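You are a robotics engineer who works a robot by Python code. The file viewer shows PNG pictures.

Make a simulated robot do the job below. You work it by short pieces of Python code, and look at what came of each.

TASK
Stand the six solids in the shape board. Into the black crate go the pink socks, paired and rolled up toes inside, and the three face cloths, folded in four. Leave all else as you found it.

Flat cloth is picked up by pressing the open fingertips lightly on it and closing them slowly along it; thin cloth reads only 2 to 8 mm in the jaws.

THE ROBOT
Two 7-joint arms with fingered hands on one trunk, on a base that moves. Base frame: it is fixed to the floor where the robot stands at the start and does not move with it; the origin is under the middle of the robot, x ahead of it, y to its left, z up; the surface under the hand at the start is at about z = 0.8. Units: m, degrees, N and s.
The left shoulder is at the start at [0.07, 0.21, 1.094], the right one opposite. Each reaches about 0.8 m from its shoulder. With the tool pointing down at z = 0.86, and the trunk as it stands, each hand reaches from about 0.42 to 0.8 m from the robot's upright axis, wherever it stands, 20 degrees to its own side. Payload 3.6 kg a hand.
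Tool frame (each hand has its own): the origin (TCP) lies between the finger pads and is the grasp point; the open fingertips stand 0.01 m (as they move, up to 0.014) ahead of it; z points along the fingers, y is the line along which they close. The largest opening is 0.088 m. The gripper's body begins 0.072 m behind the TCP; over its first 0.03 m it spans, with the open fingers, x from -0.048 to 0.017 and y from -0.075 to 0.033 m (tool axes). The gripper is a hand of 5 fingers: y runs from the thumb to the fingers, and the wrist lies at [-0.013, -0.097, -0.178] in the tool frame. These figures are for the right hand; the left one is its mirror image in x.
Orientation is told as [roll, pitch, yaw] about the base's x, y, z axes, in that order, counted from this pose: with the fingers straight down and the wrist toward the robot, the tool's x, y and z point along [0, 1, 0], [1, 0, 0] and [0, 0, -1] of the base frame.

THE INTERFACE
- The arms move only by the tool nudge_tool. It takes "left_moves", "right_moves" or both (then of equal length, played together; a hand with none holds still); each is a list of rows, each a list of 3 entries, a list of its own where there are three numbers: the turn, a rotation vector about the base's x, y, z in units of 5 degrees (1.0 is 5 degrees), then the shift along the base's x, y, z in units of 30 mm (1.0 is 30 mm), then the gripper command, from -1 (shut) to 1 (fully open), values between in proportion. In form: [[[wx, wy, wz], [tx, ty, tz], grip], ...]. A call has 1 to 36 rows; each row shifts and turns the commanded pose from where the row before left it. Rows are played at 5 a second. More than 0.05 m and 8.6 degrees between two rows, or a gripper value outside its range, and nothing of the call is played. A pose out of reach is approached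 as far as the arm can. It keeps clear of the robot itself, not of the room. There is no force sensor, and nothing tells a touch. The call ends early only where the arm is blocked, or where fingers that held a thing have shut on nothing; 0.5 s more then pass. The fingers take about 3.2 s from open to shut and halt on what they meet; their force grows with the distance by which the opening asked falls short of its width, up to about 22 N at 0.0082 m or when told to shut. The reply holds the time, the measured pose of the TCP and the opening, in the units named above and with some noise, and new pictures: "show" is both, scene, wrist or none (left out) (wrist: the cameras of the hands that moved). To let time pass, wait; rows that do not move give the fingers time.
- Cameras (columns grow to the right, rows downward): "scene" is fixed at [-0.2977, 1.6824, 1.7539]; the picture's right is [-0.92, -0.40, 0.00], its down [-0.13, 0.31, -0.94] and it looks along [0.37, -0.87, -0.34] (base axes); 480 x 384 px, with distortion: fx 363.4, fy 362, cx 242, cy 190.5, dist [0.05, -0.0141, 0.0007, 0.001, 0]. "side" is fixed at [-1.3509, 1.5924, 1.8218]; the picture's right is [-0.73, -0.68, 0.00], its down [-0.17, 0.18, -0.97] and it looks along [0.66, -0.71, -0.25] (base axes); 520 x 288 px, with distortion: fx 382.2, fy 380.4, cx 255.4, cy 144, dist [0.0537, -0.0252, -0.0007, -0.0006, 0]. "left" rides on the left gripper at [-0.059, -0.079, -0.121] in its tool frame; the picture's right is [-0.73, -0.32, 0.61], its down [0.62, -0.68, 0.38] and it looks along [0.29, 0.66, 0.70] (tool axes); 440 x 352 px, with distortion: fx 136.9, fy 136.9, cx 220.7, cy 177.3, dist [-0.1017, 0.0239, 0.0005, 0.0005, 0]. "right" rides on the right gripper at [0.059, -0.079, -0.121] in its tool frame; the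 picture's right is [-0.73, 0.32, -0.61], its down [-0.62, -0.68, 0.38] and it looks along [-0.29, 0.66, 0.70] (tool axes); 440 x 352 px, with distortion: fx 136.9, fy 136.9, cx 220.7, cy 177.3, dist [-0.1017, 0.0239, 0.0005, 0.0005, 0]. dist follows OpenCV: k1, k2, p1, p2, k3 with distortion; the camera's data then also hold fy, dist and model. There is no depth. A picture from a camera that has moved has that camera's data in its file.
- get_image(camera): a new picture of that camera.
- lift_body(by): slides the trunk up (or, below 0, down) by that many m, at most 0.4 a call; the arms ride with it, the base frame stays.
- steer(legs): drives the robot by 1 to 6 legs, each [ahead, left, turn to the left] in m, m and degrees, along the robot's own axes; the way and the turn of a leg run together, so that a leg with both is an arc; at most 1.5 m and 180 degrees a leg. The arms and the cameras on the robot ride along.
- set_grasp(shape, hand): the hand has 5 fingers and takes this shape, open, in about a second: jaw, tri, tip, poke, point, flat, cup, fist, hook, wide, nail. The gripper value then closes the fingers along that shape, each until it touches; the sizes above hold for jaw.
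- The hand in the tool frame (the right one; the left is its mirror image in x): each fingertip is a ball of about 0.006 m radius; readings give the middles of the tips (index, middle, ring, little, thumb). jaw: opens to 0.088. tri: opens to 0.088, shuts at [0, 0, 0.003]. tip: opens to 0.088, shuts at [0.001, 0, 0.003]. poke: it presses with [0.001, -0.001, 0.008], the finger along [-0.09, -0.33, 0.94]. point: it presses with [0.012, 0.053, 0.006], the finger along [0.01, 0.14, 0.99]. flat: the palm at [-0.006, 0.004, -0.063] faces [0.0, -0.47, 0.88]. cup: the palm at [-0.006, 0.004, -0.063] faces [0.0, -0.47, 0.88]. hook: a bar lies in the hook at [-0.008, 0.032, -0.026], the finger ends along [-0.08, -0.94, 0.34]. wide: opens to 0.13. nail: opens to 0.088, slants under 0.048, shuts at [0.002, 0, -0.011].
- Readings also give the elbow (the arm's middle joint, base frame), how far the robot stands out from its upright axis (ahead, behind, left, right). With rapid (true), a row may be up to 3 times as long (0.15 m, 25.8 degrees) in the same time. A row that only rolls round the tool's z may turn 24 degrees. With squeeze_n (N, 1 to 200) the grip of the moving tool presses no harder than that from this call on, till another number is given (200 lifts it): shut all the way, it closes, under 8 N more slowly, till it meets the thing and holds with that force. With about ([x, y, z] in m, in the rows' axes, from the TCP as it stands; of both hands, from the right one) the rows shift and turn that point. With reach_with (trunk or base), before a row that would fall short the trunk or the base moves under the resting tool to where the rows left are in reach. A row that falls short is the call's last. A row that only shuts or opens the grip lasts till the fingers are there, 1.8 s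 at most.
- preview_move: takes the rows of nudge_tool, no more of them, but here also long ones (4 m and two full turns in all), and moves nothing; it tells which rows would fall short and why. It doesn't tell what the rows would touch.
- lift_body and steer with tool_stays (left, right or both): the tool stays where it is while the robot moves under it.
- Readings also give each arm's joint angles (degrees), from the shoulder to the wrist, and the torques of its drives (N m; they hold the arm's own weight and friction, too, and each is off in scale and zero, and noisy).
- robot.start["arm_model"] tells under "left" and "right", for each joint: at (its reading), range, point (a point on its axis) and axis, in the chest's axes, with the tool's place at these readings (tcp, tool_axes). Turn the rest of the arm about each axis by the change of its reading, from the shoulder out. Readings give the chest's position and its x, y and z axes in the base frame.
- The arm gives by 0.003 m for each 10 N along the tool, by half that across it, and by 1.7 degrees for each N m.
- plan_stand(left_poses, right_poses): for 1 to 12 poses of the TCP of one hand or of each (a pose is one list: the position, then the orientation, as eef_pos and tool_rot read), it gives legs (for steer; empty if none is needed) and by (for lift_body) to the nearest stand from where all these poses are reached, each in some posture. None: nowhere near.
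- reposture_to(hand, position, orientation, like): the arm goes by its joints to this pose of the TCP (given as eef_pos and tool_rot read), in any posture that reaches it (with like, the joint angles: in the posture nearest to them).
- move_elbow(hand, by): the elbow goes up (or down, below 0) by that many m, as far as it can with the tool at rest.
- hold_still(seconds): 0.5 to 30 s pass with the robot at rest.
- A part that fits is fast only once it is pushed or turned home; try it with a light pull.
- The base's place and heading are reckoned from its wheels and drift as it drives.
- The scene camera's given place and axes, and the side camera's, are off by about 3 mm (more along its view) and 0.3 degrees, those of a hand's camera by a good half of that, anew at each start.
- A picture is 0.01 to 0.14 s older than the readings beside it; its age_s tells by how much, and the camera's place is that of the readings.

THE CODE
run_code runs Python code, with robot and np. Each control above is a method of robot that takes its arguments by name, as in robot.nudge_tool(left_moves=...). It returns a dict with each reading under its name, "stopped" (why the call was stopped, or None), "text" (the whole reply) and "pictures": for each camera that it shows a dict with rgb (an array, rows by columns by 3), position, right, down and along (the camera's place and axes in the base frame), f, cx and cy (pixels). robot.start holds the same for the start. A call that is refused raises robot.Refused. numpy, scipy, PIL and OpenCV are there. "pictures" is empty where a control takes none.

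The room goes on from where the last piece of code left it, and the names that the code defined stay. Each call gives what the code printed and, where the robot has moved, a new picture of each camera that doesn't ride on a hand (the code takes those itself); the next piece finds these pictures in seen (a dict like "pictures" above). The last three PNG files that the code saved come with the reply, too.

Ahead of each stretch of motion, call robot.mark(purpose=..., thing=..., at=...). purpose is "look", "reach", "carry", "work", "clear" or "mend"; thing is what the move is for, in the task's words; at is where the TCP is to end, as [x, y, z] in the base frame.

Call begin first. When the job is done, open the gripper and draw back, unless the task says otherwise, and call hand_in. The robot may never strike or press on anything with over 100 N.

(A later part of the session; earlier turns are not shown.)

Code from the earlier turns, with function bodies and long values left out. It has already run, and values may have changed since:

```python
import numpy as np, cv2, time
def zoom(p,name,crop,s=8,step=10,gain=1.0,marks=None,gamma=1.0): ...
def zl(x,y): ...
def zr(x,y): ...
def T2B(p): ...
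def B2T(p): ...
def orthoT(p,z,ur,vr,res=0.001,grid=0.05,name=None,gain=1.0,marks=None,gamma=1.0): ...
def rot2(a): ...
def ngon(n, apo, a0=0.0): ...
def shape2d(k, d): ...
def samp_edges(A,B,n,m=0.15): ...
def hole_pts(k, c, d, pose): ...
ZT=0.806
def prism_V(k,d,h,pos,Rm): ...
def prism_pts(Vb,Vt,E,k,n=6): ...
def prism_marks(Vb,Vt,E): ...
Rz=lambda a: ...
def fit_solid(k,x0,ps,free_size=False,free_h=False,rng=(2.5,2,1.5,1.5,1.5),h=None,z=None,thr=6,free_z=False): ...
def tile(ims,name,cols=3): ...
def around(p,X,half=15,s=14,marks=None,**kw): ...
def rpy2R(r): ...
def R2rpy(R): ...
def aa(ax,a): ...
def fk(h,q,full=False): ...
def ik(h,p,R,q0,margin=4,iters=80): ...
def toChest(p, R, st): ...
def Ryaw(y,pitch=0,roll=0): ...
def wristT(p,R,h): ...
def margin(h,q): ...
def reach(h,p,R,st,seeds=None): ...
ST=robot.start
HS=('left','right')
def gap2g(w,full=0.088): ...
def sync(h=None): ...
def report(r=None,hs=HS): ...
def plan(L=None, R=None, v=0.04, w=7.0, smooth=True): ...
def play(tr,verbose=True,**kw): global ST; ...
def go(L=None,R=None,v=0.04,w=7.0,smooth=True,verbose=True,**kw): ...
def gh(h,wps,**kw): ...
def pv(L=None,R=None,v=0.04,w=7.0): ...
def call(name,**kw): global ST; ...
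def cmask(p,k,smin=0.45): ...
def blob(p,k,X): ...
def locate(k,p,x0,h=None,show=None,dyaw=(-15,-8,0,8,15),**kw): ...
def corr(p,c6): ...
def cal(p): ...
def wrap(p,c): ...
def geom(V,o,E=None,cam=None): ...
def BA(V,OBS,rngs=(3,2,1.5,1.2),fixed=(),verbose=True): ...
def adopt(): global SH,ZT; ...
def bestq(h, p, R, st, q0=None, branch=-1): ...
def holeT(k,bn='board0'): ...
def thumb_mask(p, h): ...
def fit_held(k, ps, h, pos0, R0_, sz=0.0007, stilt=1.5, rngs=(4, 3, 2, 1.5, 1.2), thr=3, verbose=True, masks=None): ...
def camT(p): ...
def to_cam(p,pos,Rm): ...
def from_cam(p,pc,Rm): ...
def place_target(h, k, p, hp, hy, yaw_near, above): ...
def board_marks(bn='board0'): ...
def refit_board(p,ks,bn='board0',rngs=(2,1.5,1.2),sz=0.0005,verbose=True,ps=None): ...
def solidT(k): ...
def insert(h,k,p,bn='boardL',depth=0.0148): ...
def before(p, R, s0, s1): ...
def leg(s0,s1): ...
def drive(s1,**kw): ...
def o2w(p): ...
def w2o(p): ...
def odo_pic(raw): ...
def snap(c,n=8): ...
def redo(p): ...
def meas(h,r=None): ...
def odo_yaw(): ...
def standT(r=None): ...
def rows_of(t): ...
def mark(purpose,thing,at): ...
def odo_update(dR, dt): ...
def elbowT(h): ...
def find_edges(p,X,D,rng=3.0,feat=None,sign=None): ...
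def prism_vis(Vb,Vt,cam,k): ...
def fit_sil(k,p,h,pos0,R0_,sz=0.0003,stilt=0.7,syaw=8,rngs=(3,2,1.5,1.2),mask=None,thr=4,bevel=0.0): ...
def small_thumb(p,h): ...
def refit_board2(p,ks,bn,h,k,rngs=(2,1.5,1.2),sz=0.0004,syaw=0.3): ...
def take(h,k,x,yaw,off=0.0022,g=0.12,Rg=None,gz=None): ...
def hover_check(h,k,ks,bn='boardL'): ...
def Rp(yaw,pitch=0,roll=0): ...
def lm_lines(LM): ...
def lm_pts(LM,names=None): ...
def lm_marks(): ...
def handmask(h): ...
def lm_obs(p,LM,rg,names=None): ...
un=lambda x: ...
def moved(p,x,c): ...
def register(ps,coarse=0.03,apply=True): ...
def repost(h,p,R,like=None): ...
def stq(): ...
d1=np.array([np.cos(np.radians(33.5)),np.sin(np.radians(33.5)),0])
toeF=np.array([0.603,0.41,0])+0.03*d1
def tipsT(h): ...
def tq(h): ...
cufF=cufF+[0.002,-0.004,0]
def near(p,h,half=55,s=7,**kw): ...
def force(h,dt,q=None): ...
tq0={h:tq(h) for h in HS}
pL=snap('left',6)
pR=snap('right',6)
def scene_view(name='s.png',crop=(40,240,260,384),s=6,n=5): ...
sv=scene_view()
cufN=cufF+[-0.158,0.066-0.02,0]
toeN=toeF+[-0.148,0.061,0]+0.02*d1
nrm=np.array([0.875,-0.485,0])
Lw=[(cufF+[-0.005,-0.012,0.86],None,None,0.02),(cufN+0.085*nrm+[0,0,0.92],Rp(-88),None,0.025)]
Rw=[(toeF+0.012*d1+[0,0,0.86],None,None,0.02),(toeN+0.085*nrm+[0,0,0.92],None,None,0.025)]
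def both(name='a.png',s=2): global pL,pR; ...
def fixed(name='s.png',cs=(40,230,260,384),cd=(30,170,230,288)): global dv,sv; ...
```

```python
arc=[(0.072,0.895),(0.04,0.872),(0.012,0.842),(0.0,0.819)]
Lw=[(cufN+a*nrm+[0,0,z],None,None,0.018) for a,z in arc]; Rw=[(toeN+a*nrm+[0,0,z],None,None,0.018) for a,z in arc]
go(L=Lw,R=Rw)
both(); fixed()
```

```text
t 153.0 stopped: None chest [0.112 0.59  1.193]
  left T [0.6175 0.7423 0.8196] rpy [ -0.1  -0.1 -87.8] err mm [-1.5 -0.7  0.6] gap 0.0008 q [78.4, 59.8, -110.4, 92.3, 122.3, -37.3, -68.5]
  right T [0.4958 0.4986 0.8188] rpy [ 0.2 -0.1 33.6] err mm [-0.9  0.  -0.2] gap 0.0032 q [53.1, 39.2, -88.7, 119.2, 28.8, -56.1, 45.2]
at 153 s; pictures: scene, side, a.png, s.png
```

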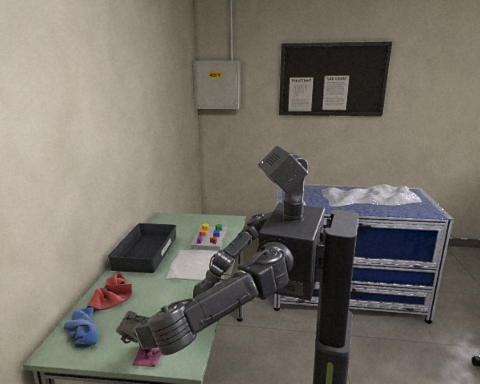

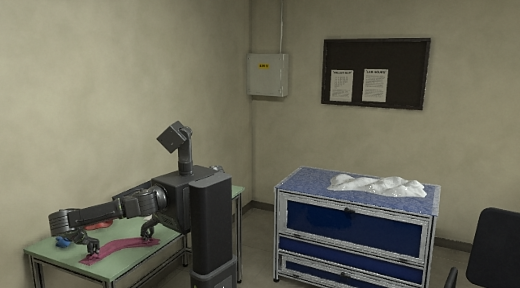

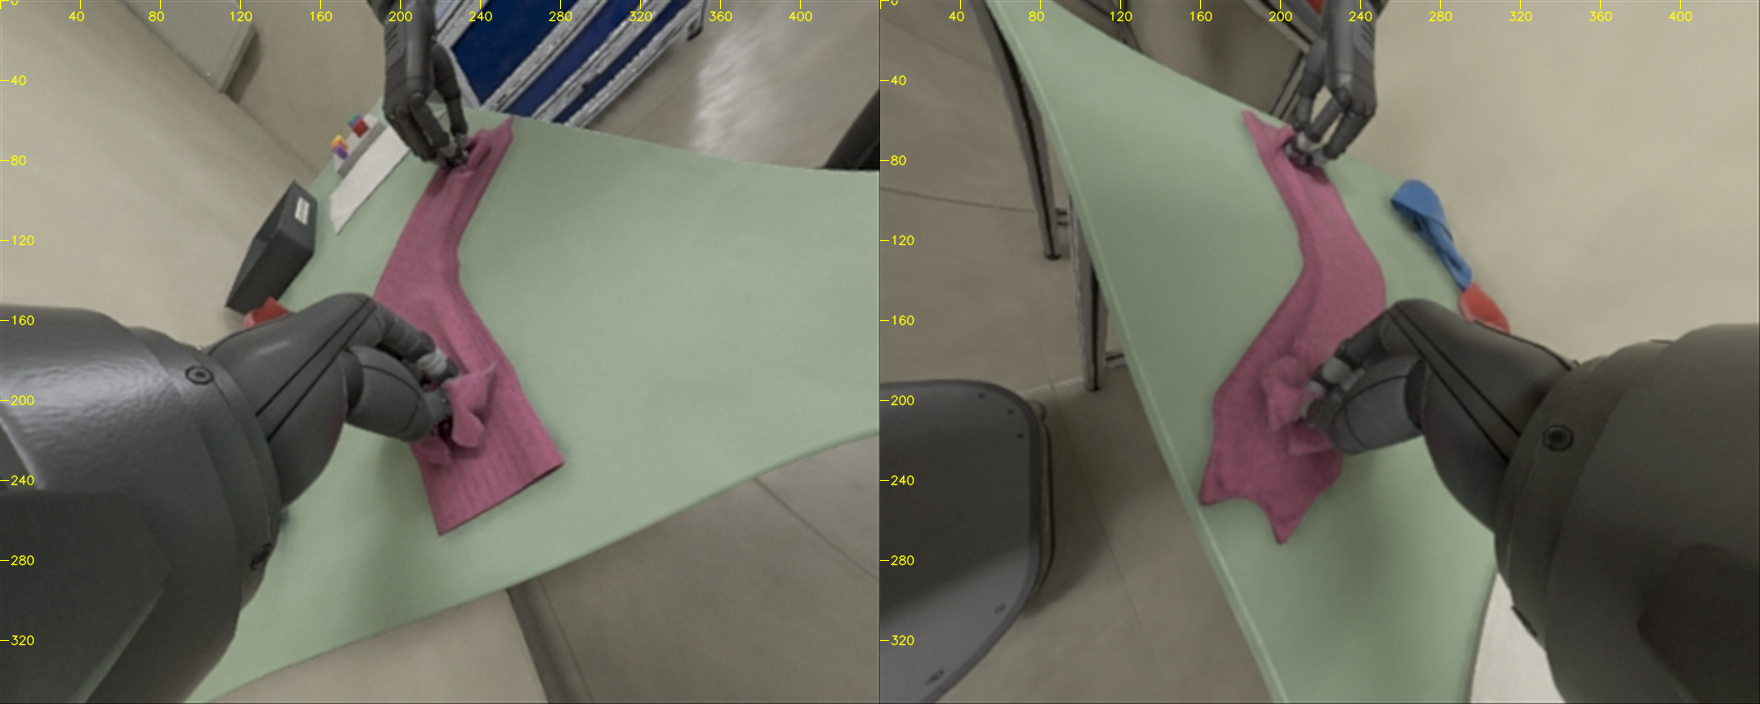

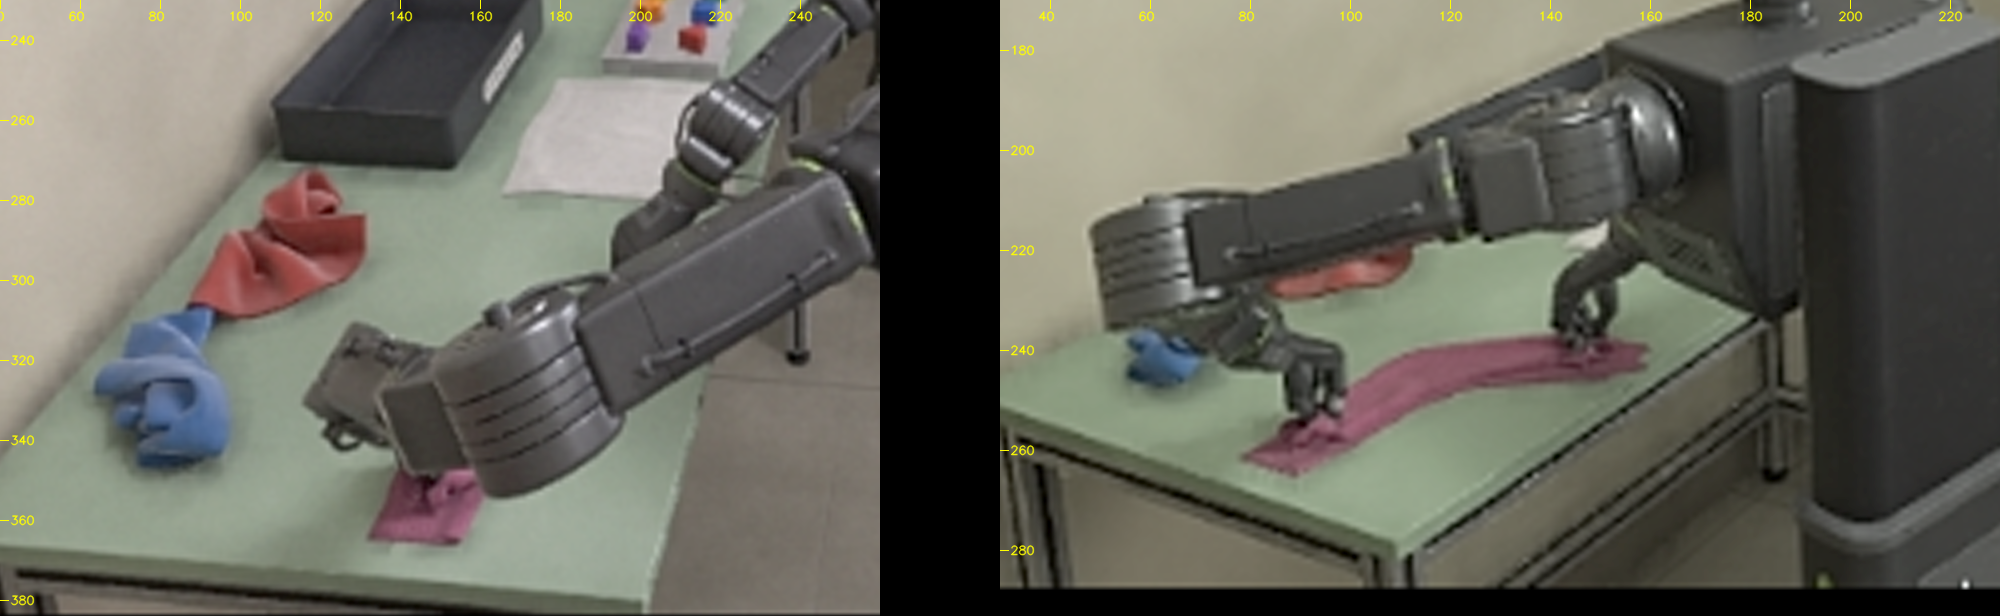

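```python
def stretch(im,lo=(90,40,55),hi=(200,140,150)):
    return np.clip((im.astype(float)-lo)/(np.array(hi)-lo)*255,0,255).astype(np.uint8)
pL=snap('left',12); pR=snap('right',12)
tile([stretch(orthoT(p,ZT+0.007,(0.40,0.74),(0.40,0.84),0.0005,0.05)) for p in (pL,pR)],'a.png',2)
```

```text
at 153 s; pictures: a.png
```

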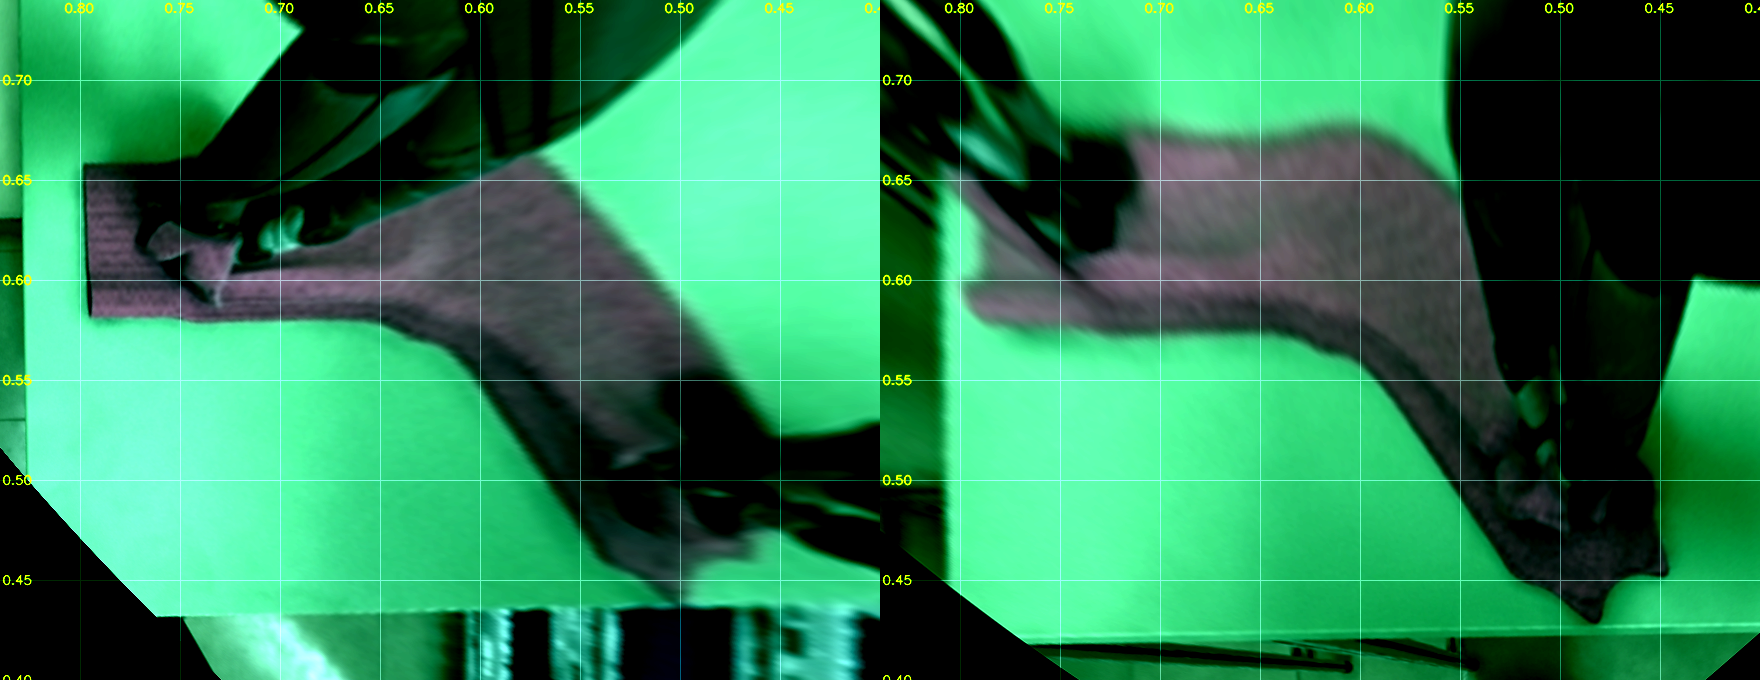

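```python
mark('clear','pink socks',toeN-0.025*d1+[0,0,0.86])
Lw=[(cufN+[0,0.022,0.818],None,0.1,9),(cufN+[0,0.03,0.87],None,0.1,0.025)]
Rw=[(toeN-0.022*d1+[0,0,0.818],None,0.1,9),(toeN-0.026*d1+[0,0,0.855],None,0.1,0.025)]
go(L=Lw,R=Rw)
both(); 
def gray_st(im,lo=50,hi=190): return np.clip((im.astype(float)-lo)/(hi-lo)*255,0,255).astype(np.uint8)
tile([gray_st(orthoT(p,ZT+0.007,(0.40,0.74),(0.40,0.84),0.0005,0.05),30,170) for p in (pL,pR)],'b.png',2)
```

```text
t 156.8 stopped: None chest [0.111 0.59  1.193]
  left T [0.6188 0.7721 0.8705] rpy [ -0.1  -0.1 -87.8] err mm [-0.2 -0.9  0.5] gap 0.0472 q [82.6, 66.9, -106.8, 96.3, 121.1, -45.3, -66.8]
  right T [0.4744 0.4841 0.8542] rpy [ 0.2 -0.1 33.6] err mm [-0.6 -0.1 -0.8] gap 0.0472 q [54.7, 44.4, -86.8, 128.1, 31.4, -60.2, 45.6]
at 157 s; pictures: scene, side, a.png, b.png
```

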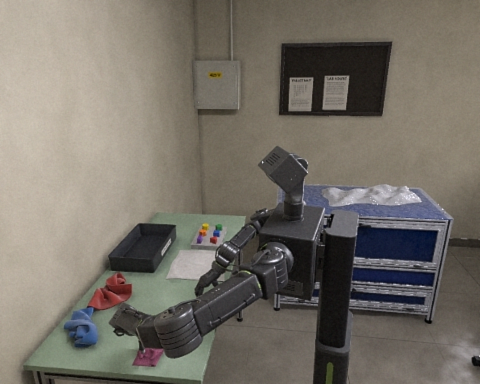

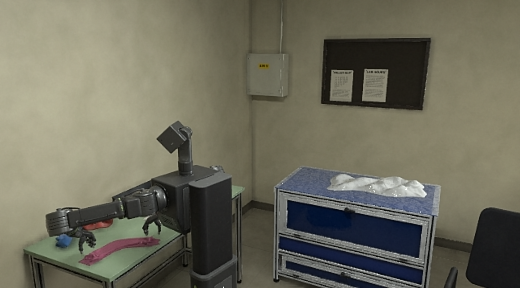

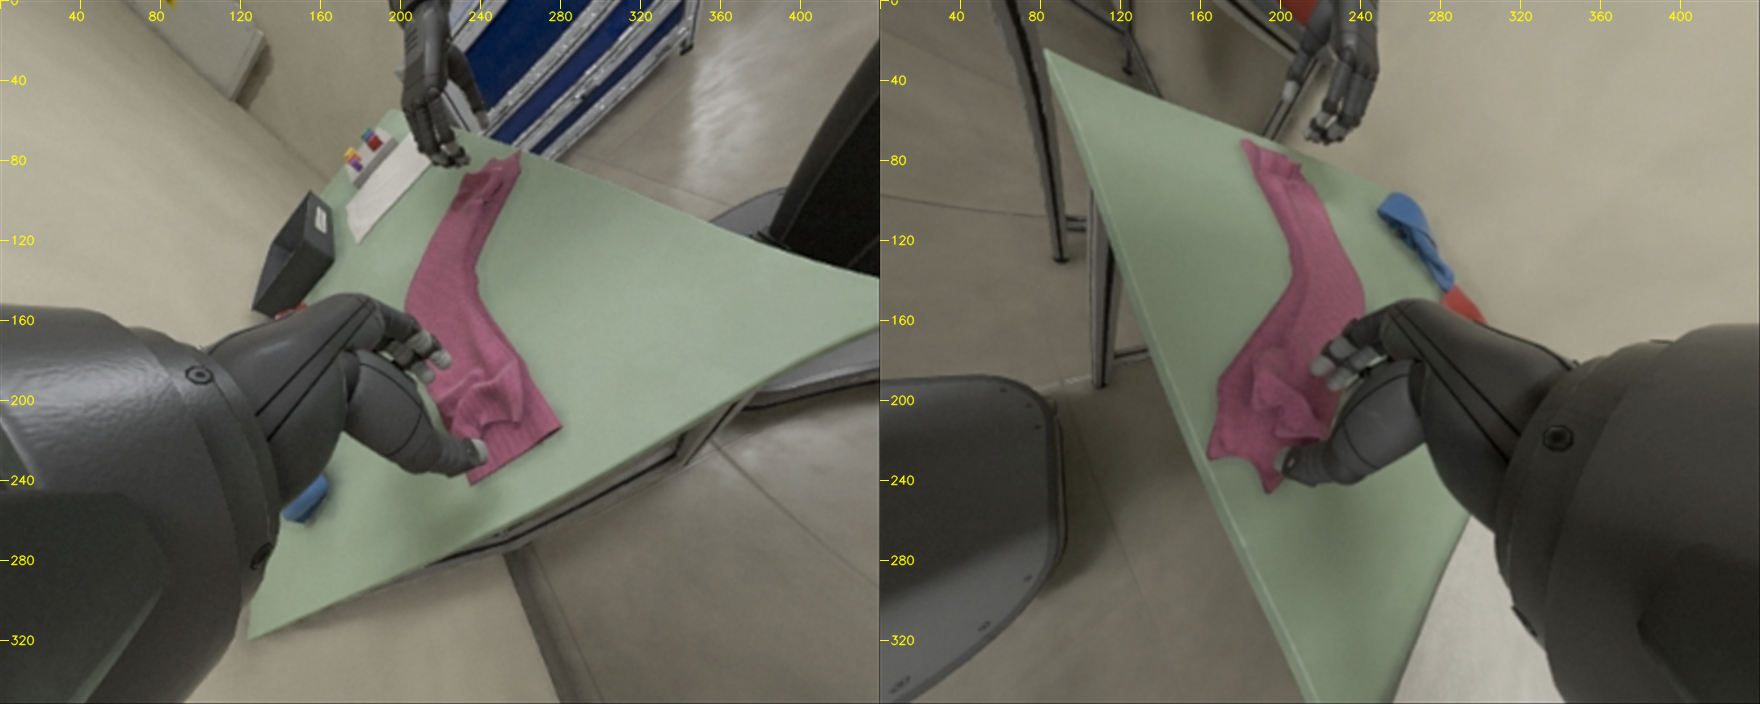

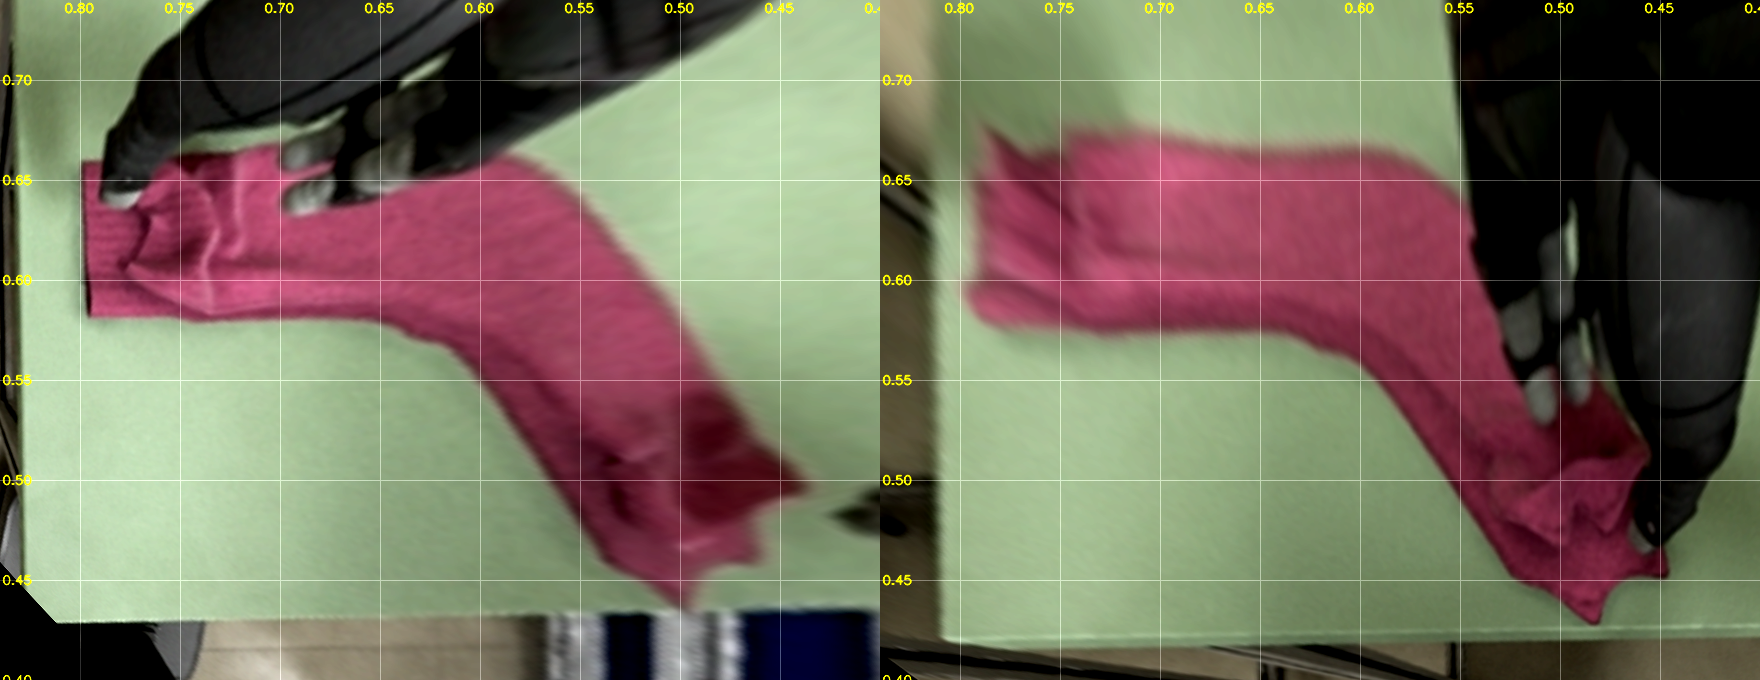

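```python
S0=np.array([0.453,0.472,0]); n1=np.array([-d1[1],d1[0],0])
def sp(s,z,l=0.0): return S0+s*d1+l*n1+[0,0,z]
Lw=[([0.55,0.745,0.875],Rp(-60),None),([0.50,0.72,0.86],Rp(-42),None),None]
Rw=[(sp(0.03,0.84,0.003),None,-0.03),(sp(0.03,0.822,0.003),None,None),(sp(0.03,0.8108,0.003),None,None,3)]
r=pv(L=Lw,R=Rw+[(sp(0.05,0.811),None,None),(sp(0.075,0.855),Rp(33.5,15),None),(sp(0.125,0.838),Rp(33.5,35),None)])
if 'every row is in reach' in r['text']:
    mark('reach','toes of the pink socks',sp(0.03,0.811))
    tq0['right']=tq('right')
    go(L=Lw,R=Rw,v=0.03)
    print(force('right',tq('right')-tq0['right']))
    both()
    tile([near(pR,'right'),around(pL,T2B(sp(0.05,0.82)),55,7,gamma=0.75)],'b.png',2)
```

```text
17 rows: every row is in reach
left fingertips at the last pose, as now bent (base frame): [[0.314, 0.797, 0.857], [0.32, 0.811, 0.857], [0.327, 0.822, 0.86], [0.334, 0.833, 0.87], [0.261, 0.829, 0.857]]
right fingertips at the last pose, as now bent (base frame): [[0.402, 0.679, 0.818], [0.413, 0.67, 0.818], [0.425, 0.662, 0.82], [0.438, 0.659, 0.827], [0.373, 0.638, 0.853]]
t 159.5 stopped: None chest [0.11  0.59  1.193]
  left T [0.4995 0.7191 0.8609] rpy [ -0.2   0.1 -41.8] err mm [-0.5 -0.9  0.9] gap 0.0472 q [75.1, 74.6, -112.4, 138.1, 25.4, -44.6, 58.5]
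  right T [0.4761 0.4911 0.8128] rpy [ 0.1 -0.4 33.6] err mm [-0.3  0.1  2. ] gap 0.0424 q [51.0, 41.9, -89.4, 122.2, 25.5, -55.8, 46.4]
[-1.  -1.4  6.8]
at 159 s; pictures: scene, side, a.png, b.png
```

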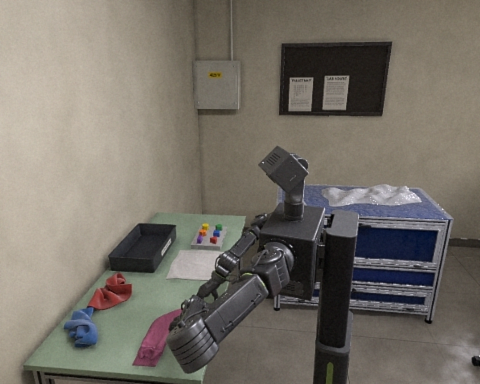

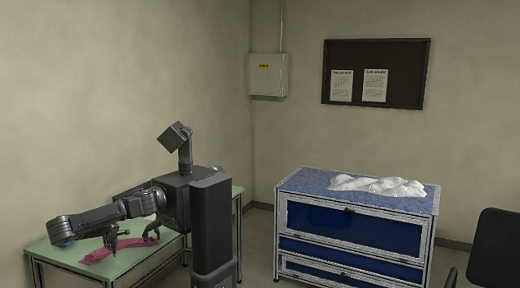

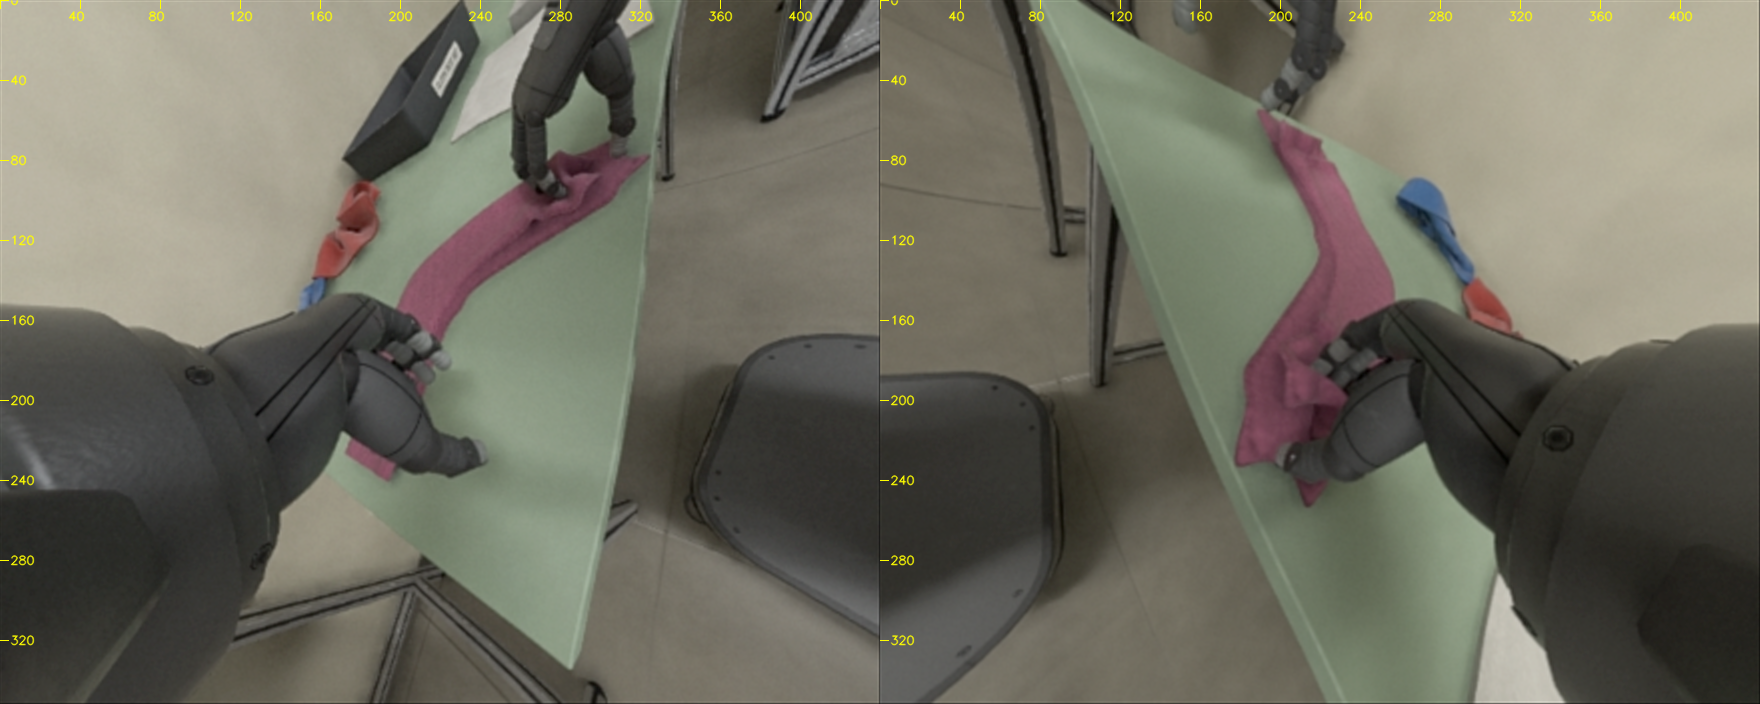

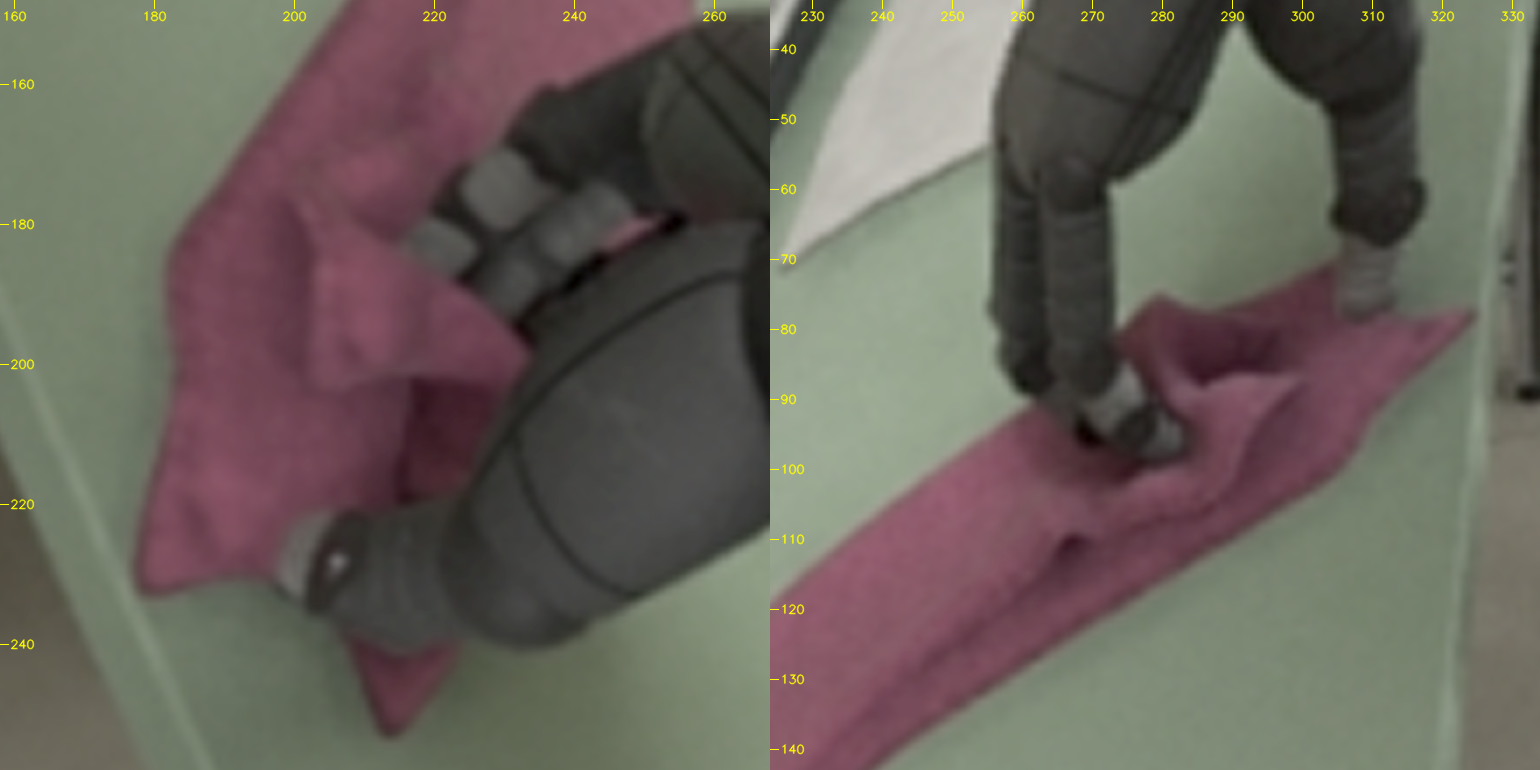

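```python
mark('work','roll the pink socks',sp(0.12,0.838))
go(R=[(None,Rp(33.5,-1.0),None,1),(sp(0.048,0.8108,0.003),None,-1.0,10),(None,None,-1.0,2)],smooth=False,squeeze_n=12)
print(force('right',tq('right')-tq0['right']),ST['right_fingertips'])
def rollview(c,name='b.png',half=45,s=9):
    global pL,pR
    pL=snap('left',8); pR=snap('right',8)
    tile([around(p,T2B(c),half,s,gain=1.15,gamma=0.8) for p in (pR,pL)],name,2)
rollview(sp(0.05,0.82))
```

```text
t 162.6 stopped: None chest [0.111 0.59  1.193]
  right T [0.4909 0.5012 0.812 ] rpy [ 0.4 -1.1 33.6] err mm [-0.4  0.2  1.2] gap 0.0112 q [51.3, 39.3, -88.7, 119.2, 26.3, -55.0, 45.9]
[-1.   0.   3.5] [[0.0051, 0.01, 0.0018], [-0.0098, 0.0098, 0.0022], [-0.0235, 0.0073, -0.0005], [-0.0361, 0.0082, -0.01], [0.0014, -0.0042, -0.0005]]
at 163 s; pictures: scene, side, b.png
```

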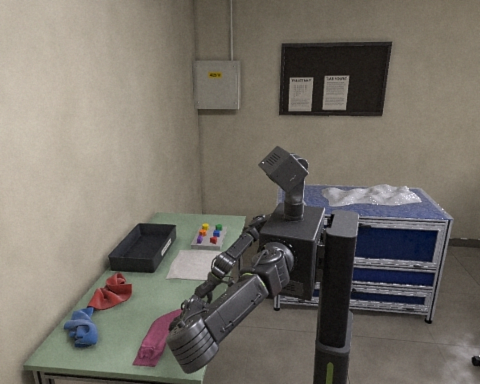

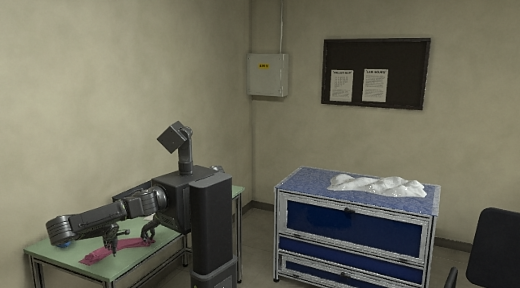

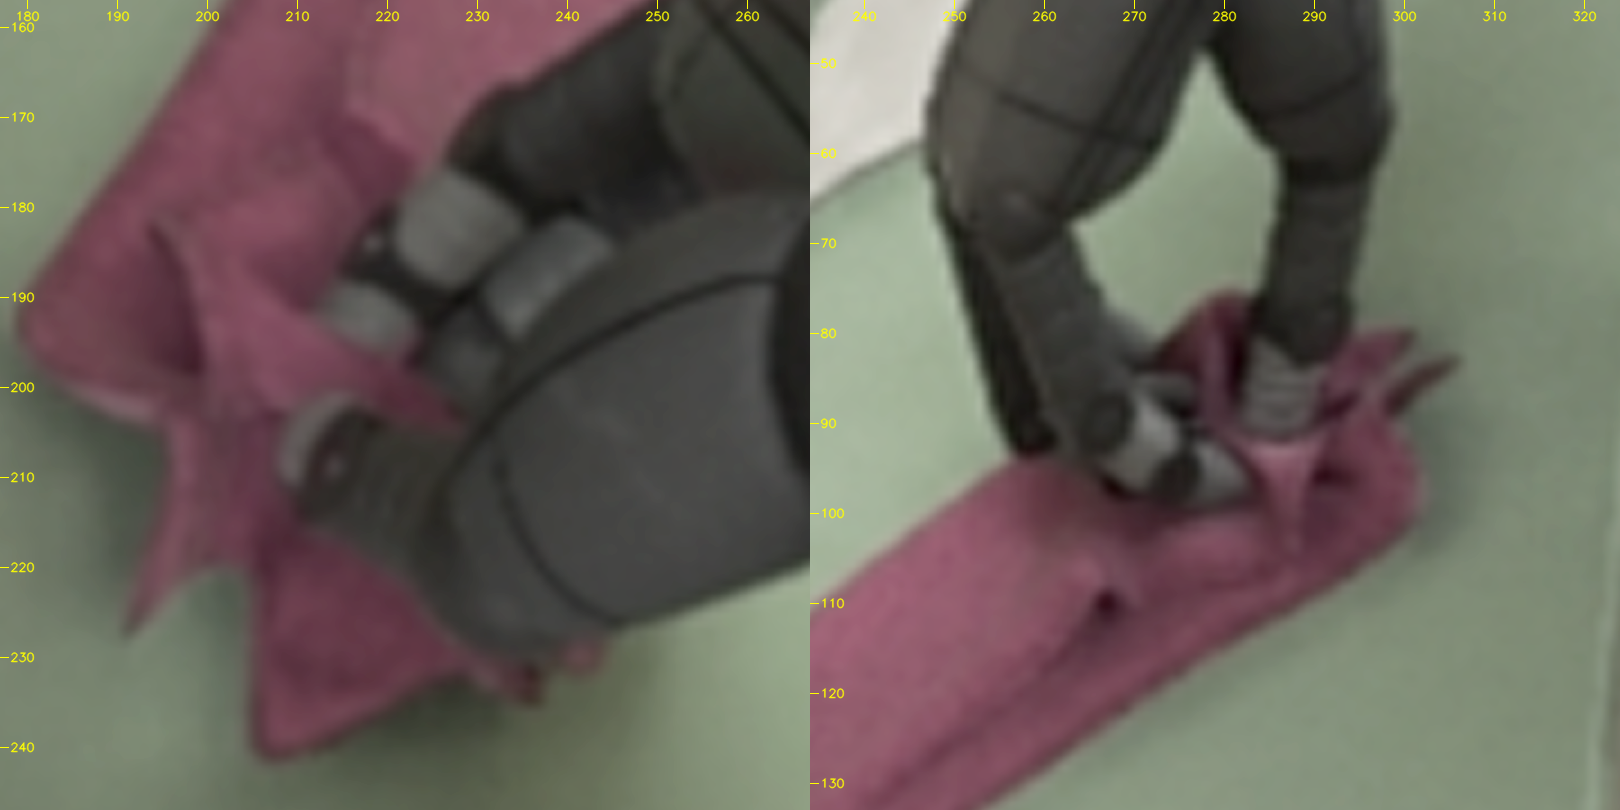

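```python
go(R=[(sp(0.066,0.832,0.002),Rp(33.5,8),None,0.012),(sp(0.09,0.85,0.001),Rp(33.5,20),None,0.012),(sp(0.115,0.852),Rp(33.5,33),None,0.012),(sp(0.13,0.841),Rp(33.5,40),None,0.012)])
rollview(sp(0.10,0.825)); fixed()
```

```text
t 165.7 stopped: None chest [0.112 0.591 1.194]
  right T [0.5615 0.5443 0.8412] rpy [ 0.3 39.9 33.6] err mm [0.1 0.5 0.2] gap 0.0048 q [80.7, 2.3, -106.3, 70.3, 87.9, -73.7, 24.6]
at 166 s; pictures: scene, side, b.png, s.png
```

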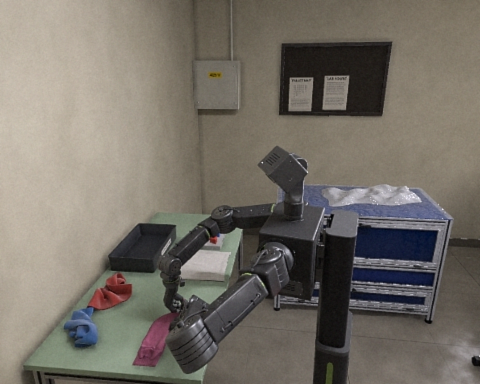

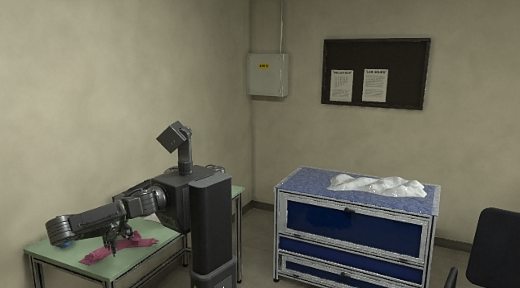

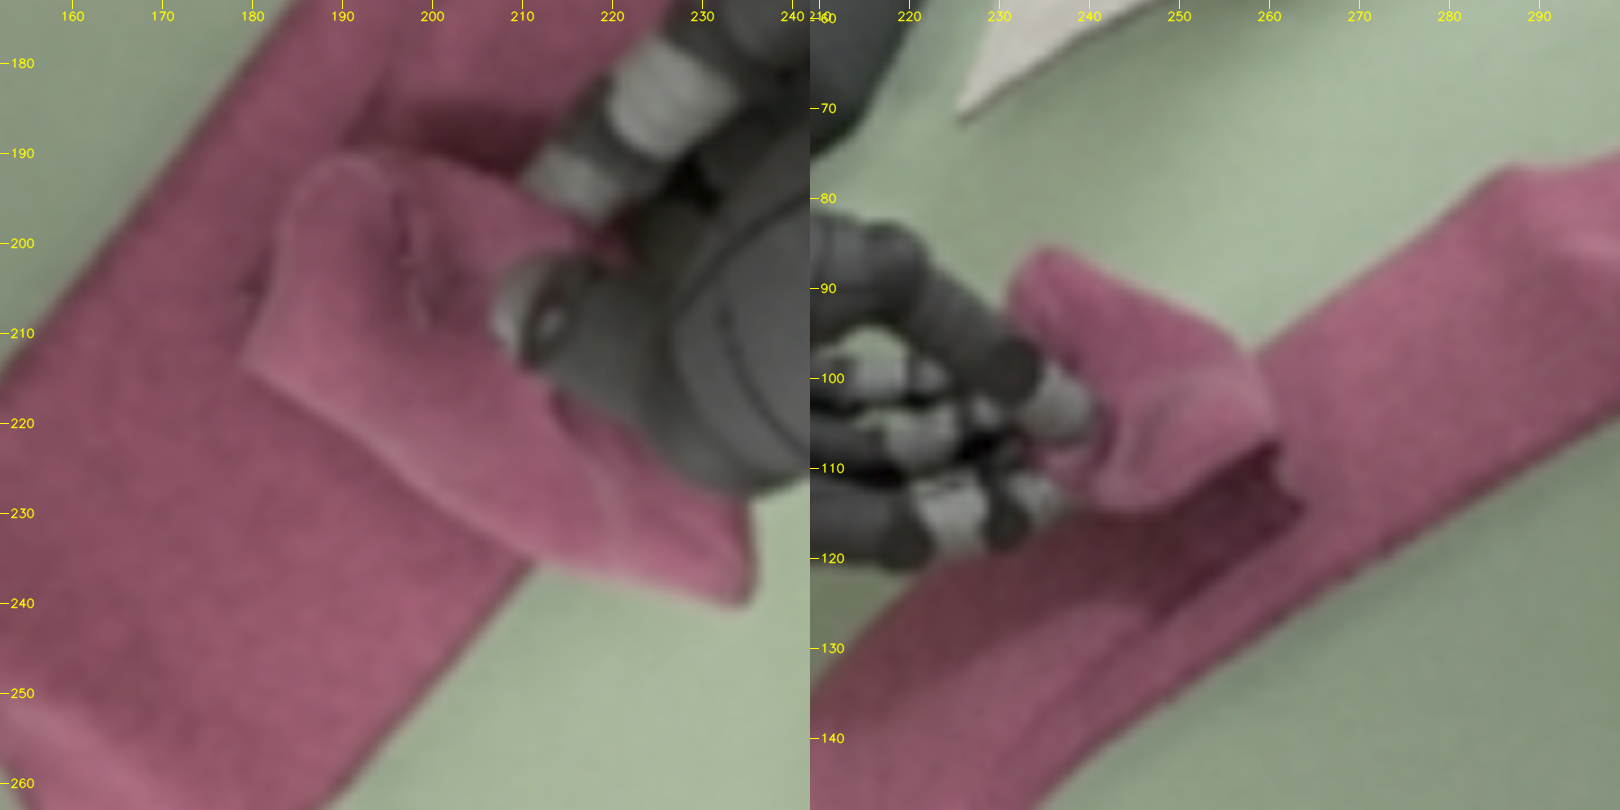

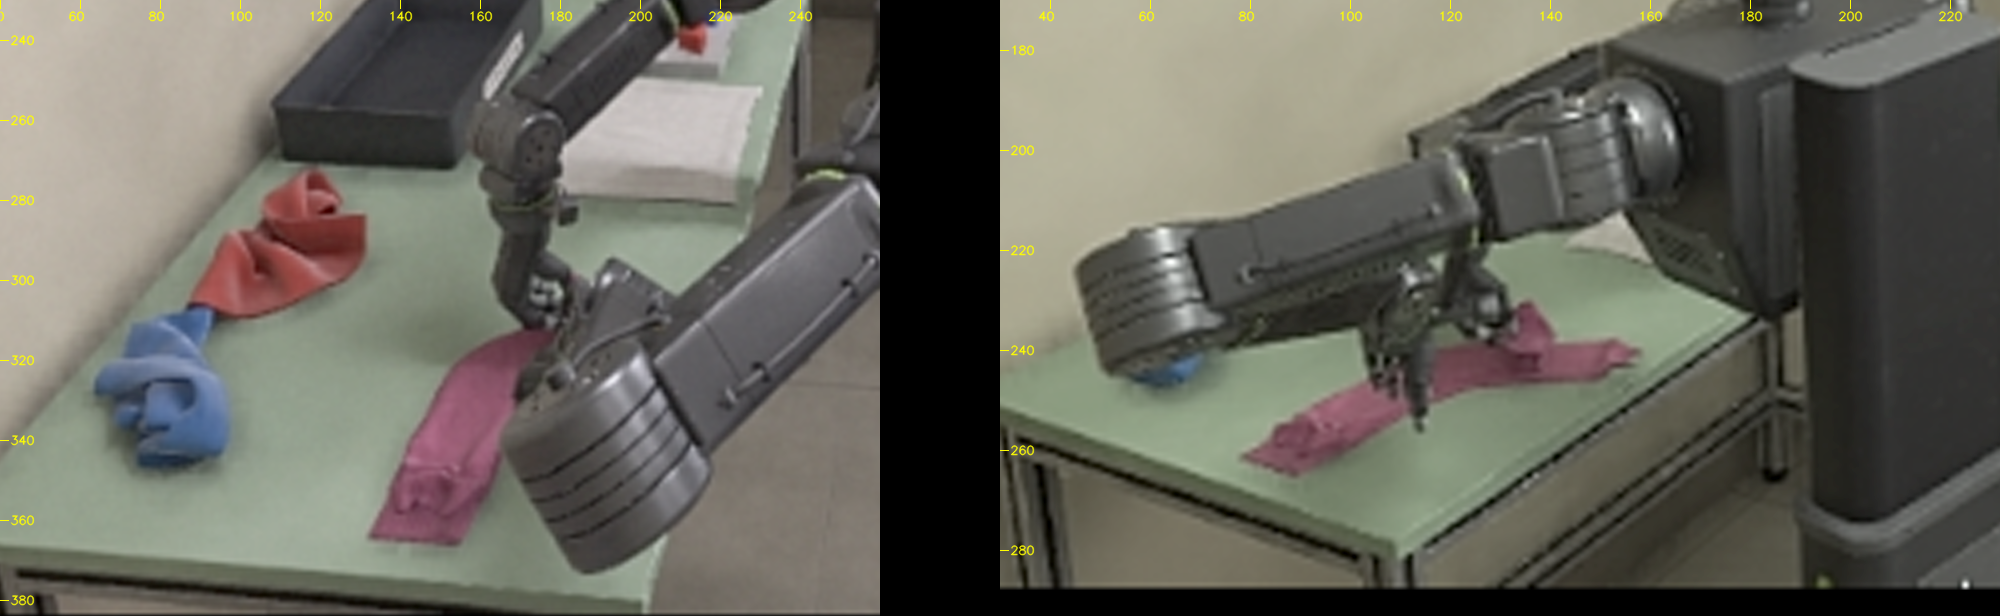

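```python
zoom(pL,'a.png',(190,40,340,170),9,20,gain=1.15,gamma=0.8)
zoom(pR,'b.png',(90,140,290,352),6,20,gain=1.15,gamma=0.8)
print(ST['right_fingertips'])
```

```text
[[0.0048, 0.0088, 0.0034], [-0.0081, 0.0079, 0.0021], [-0.0231, 0.0039, 0.0], [-0.0368, 0.0057, -0.0096], [0.0015, -0.0039, 0.001]]
at 166 s; pictures: a.png, b.png
```

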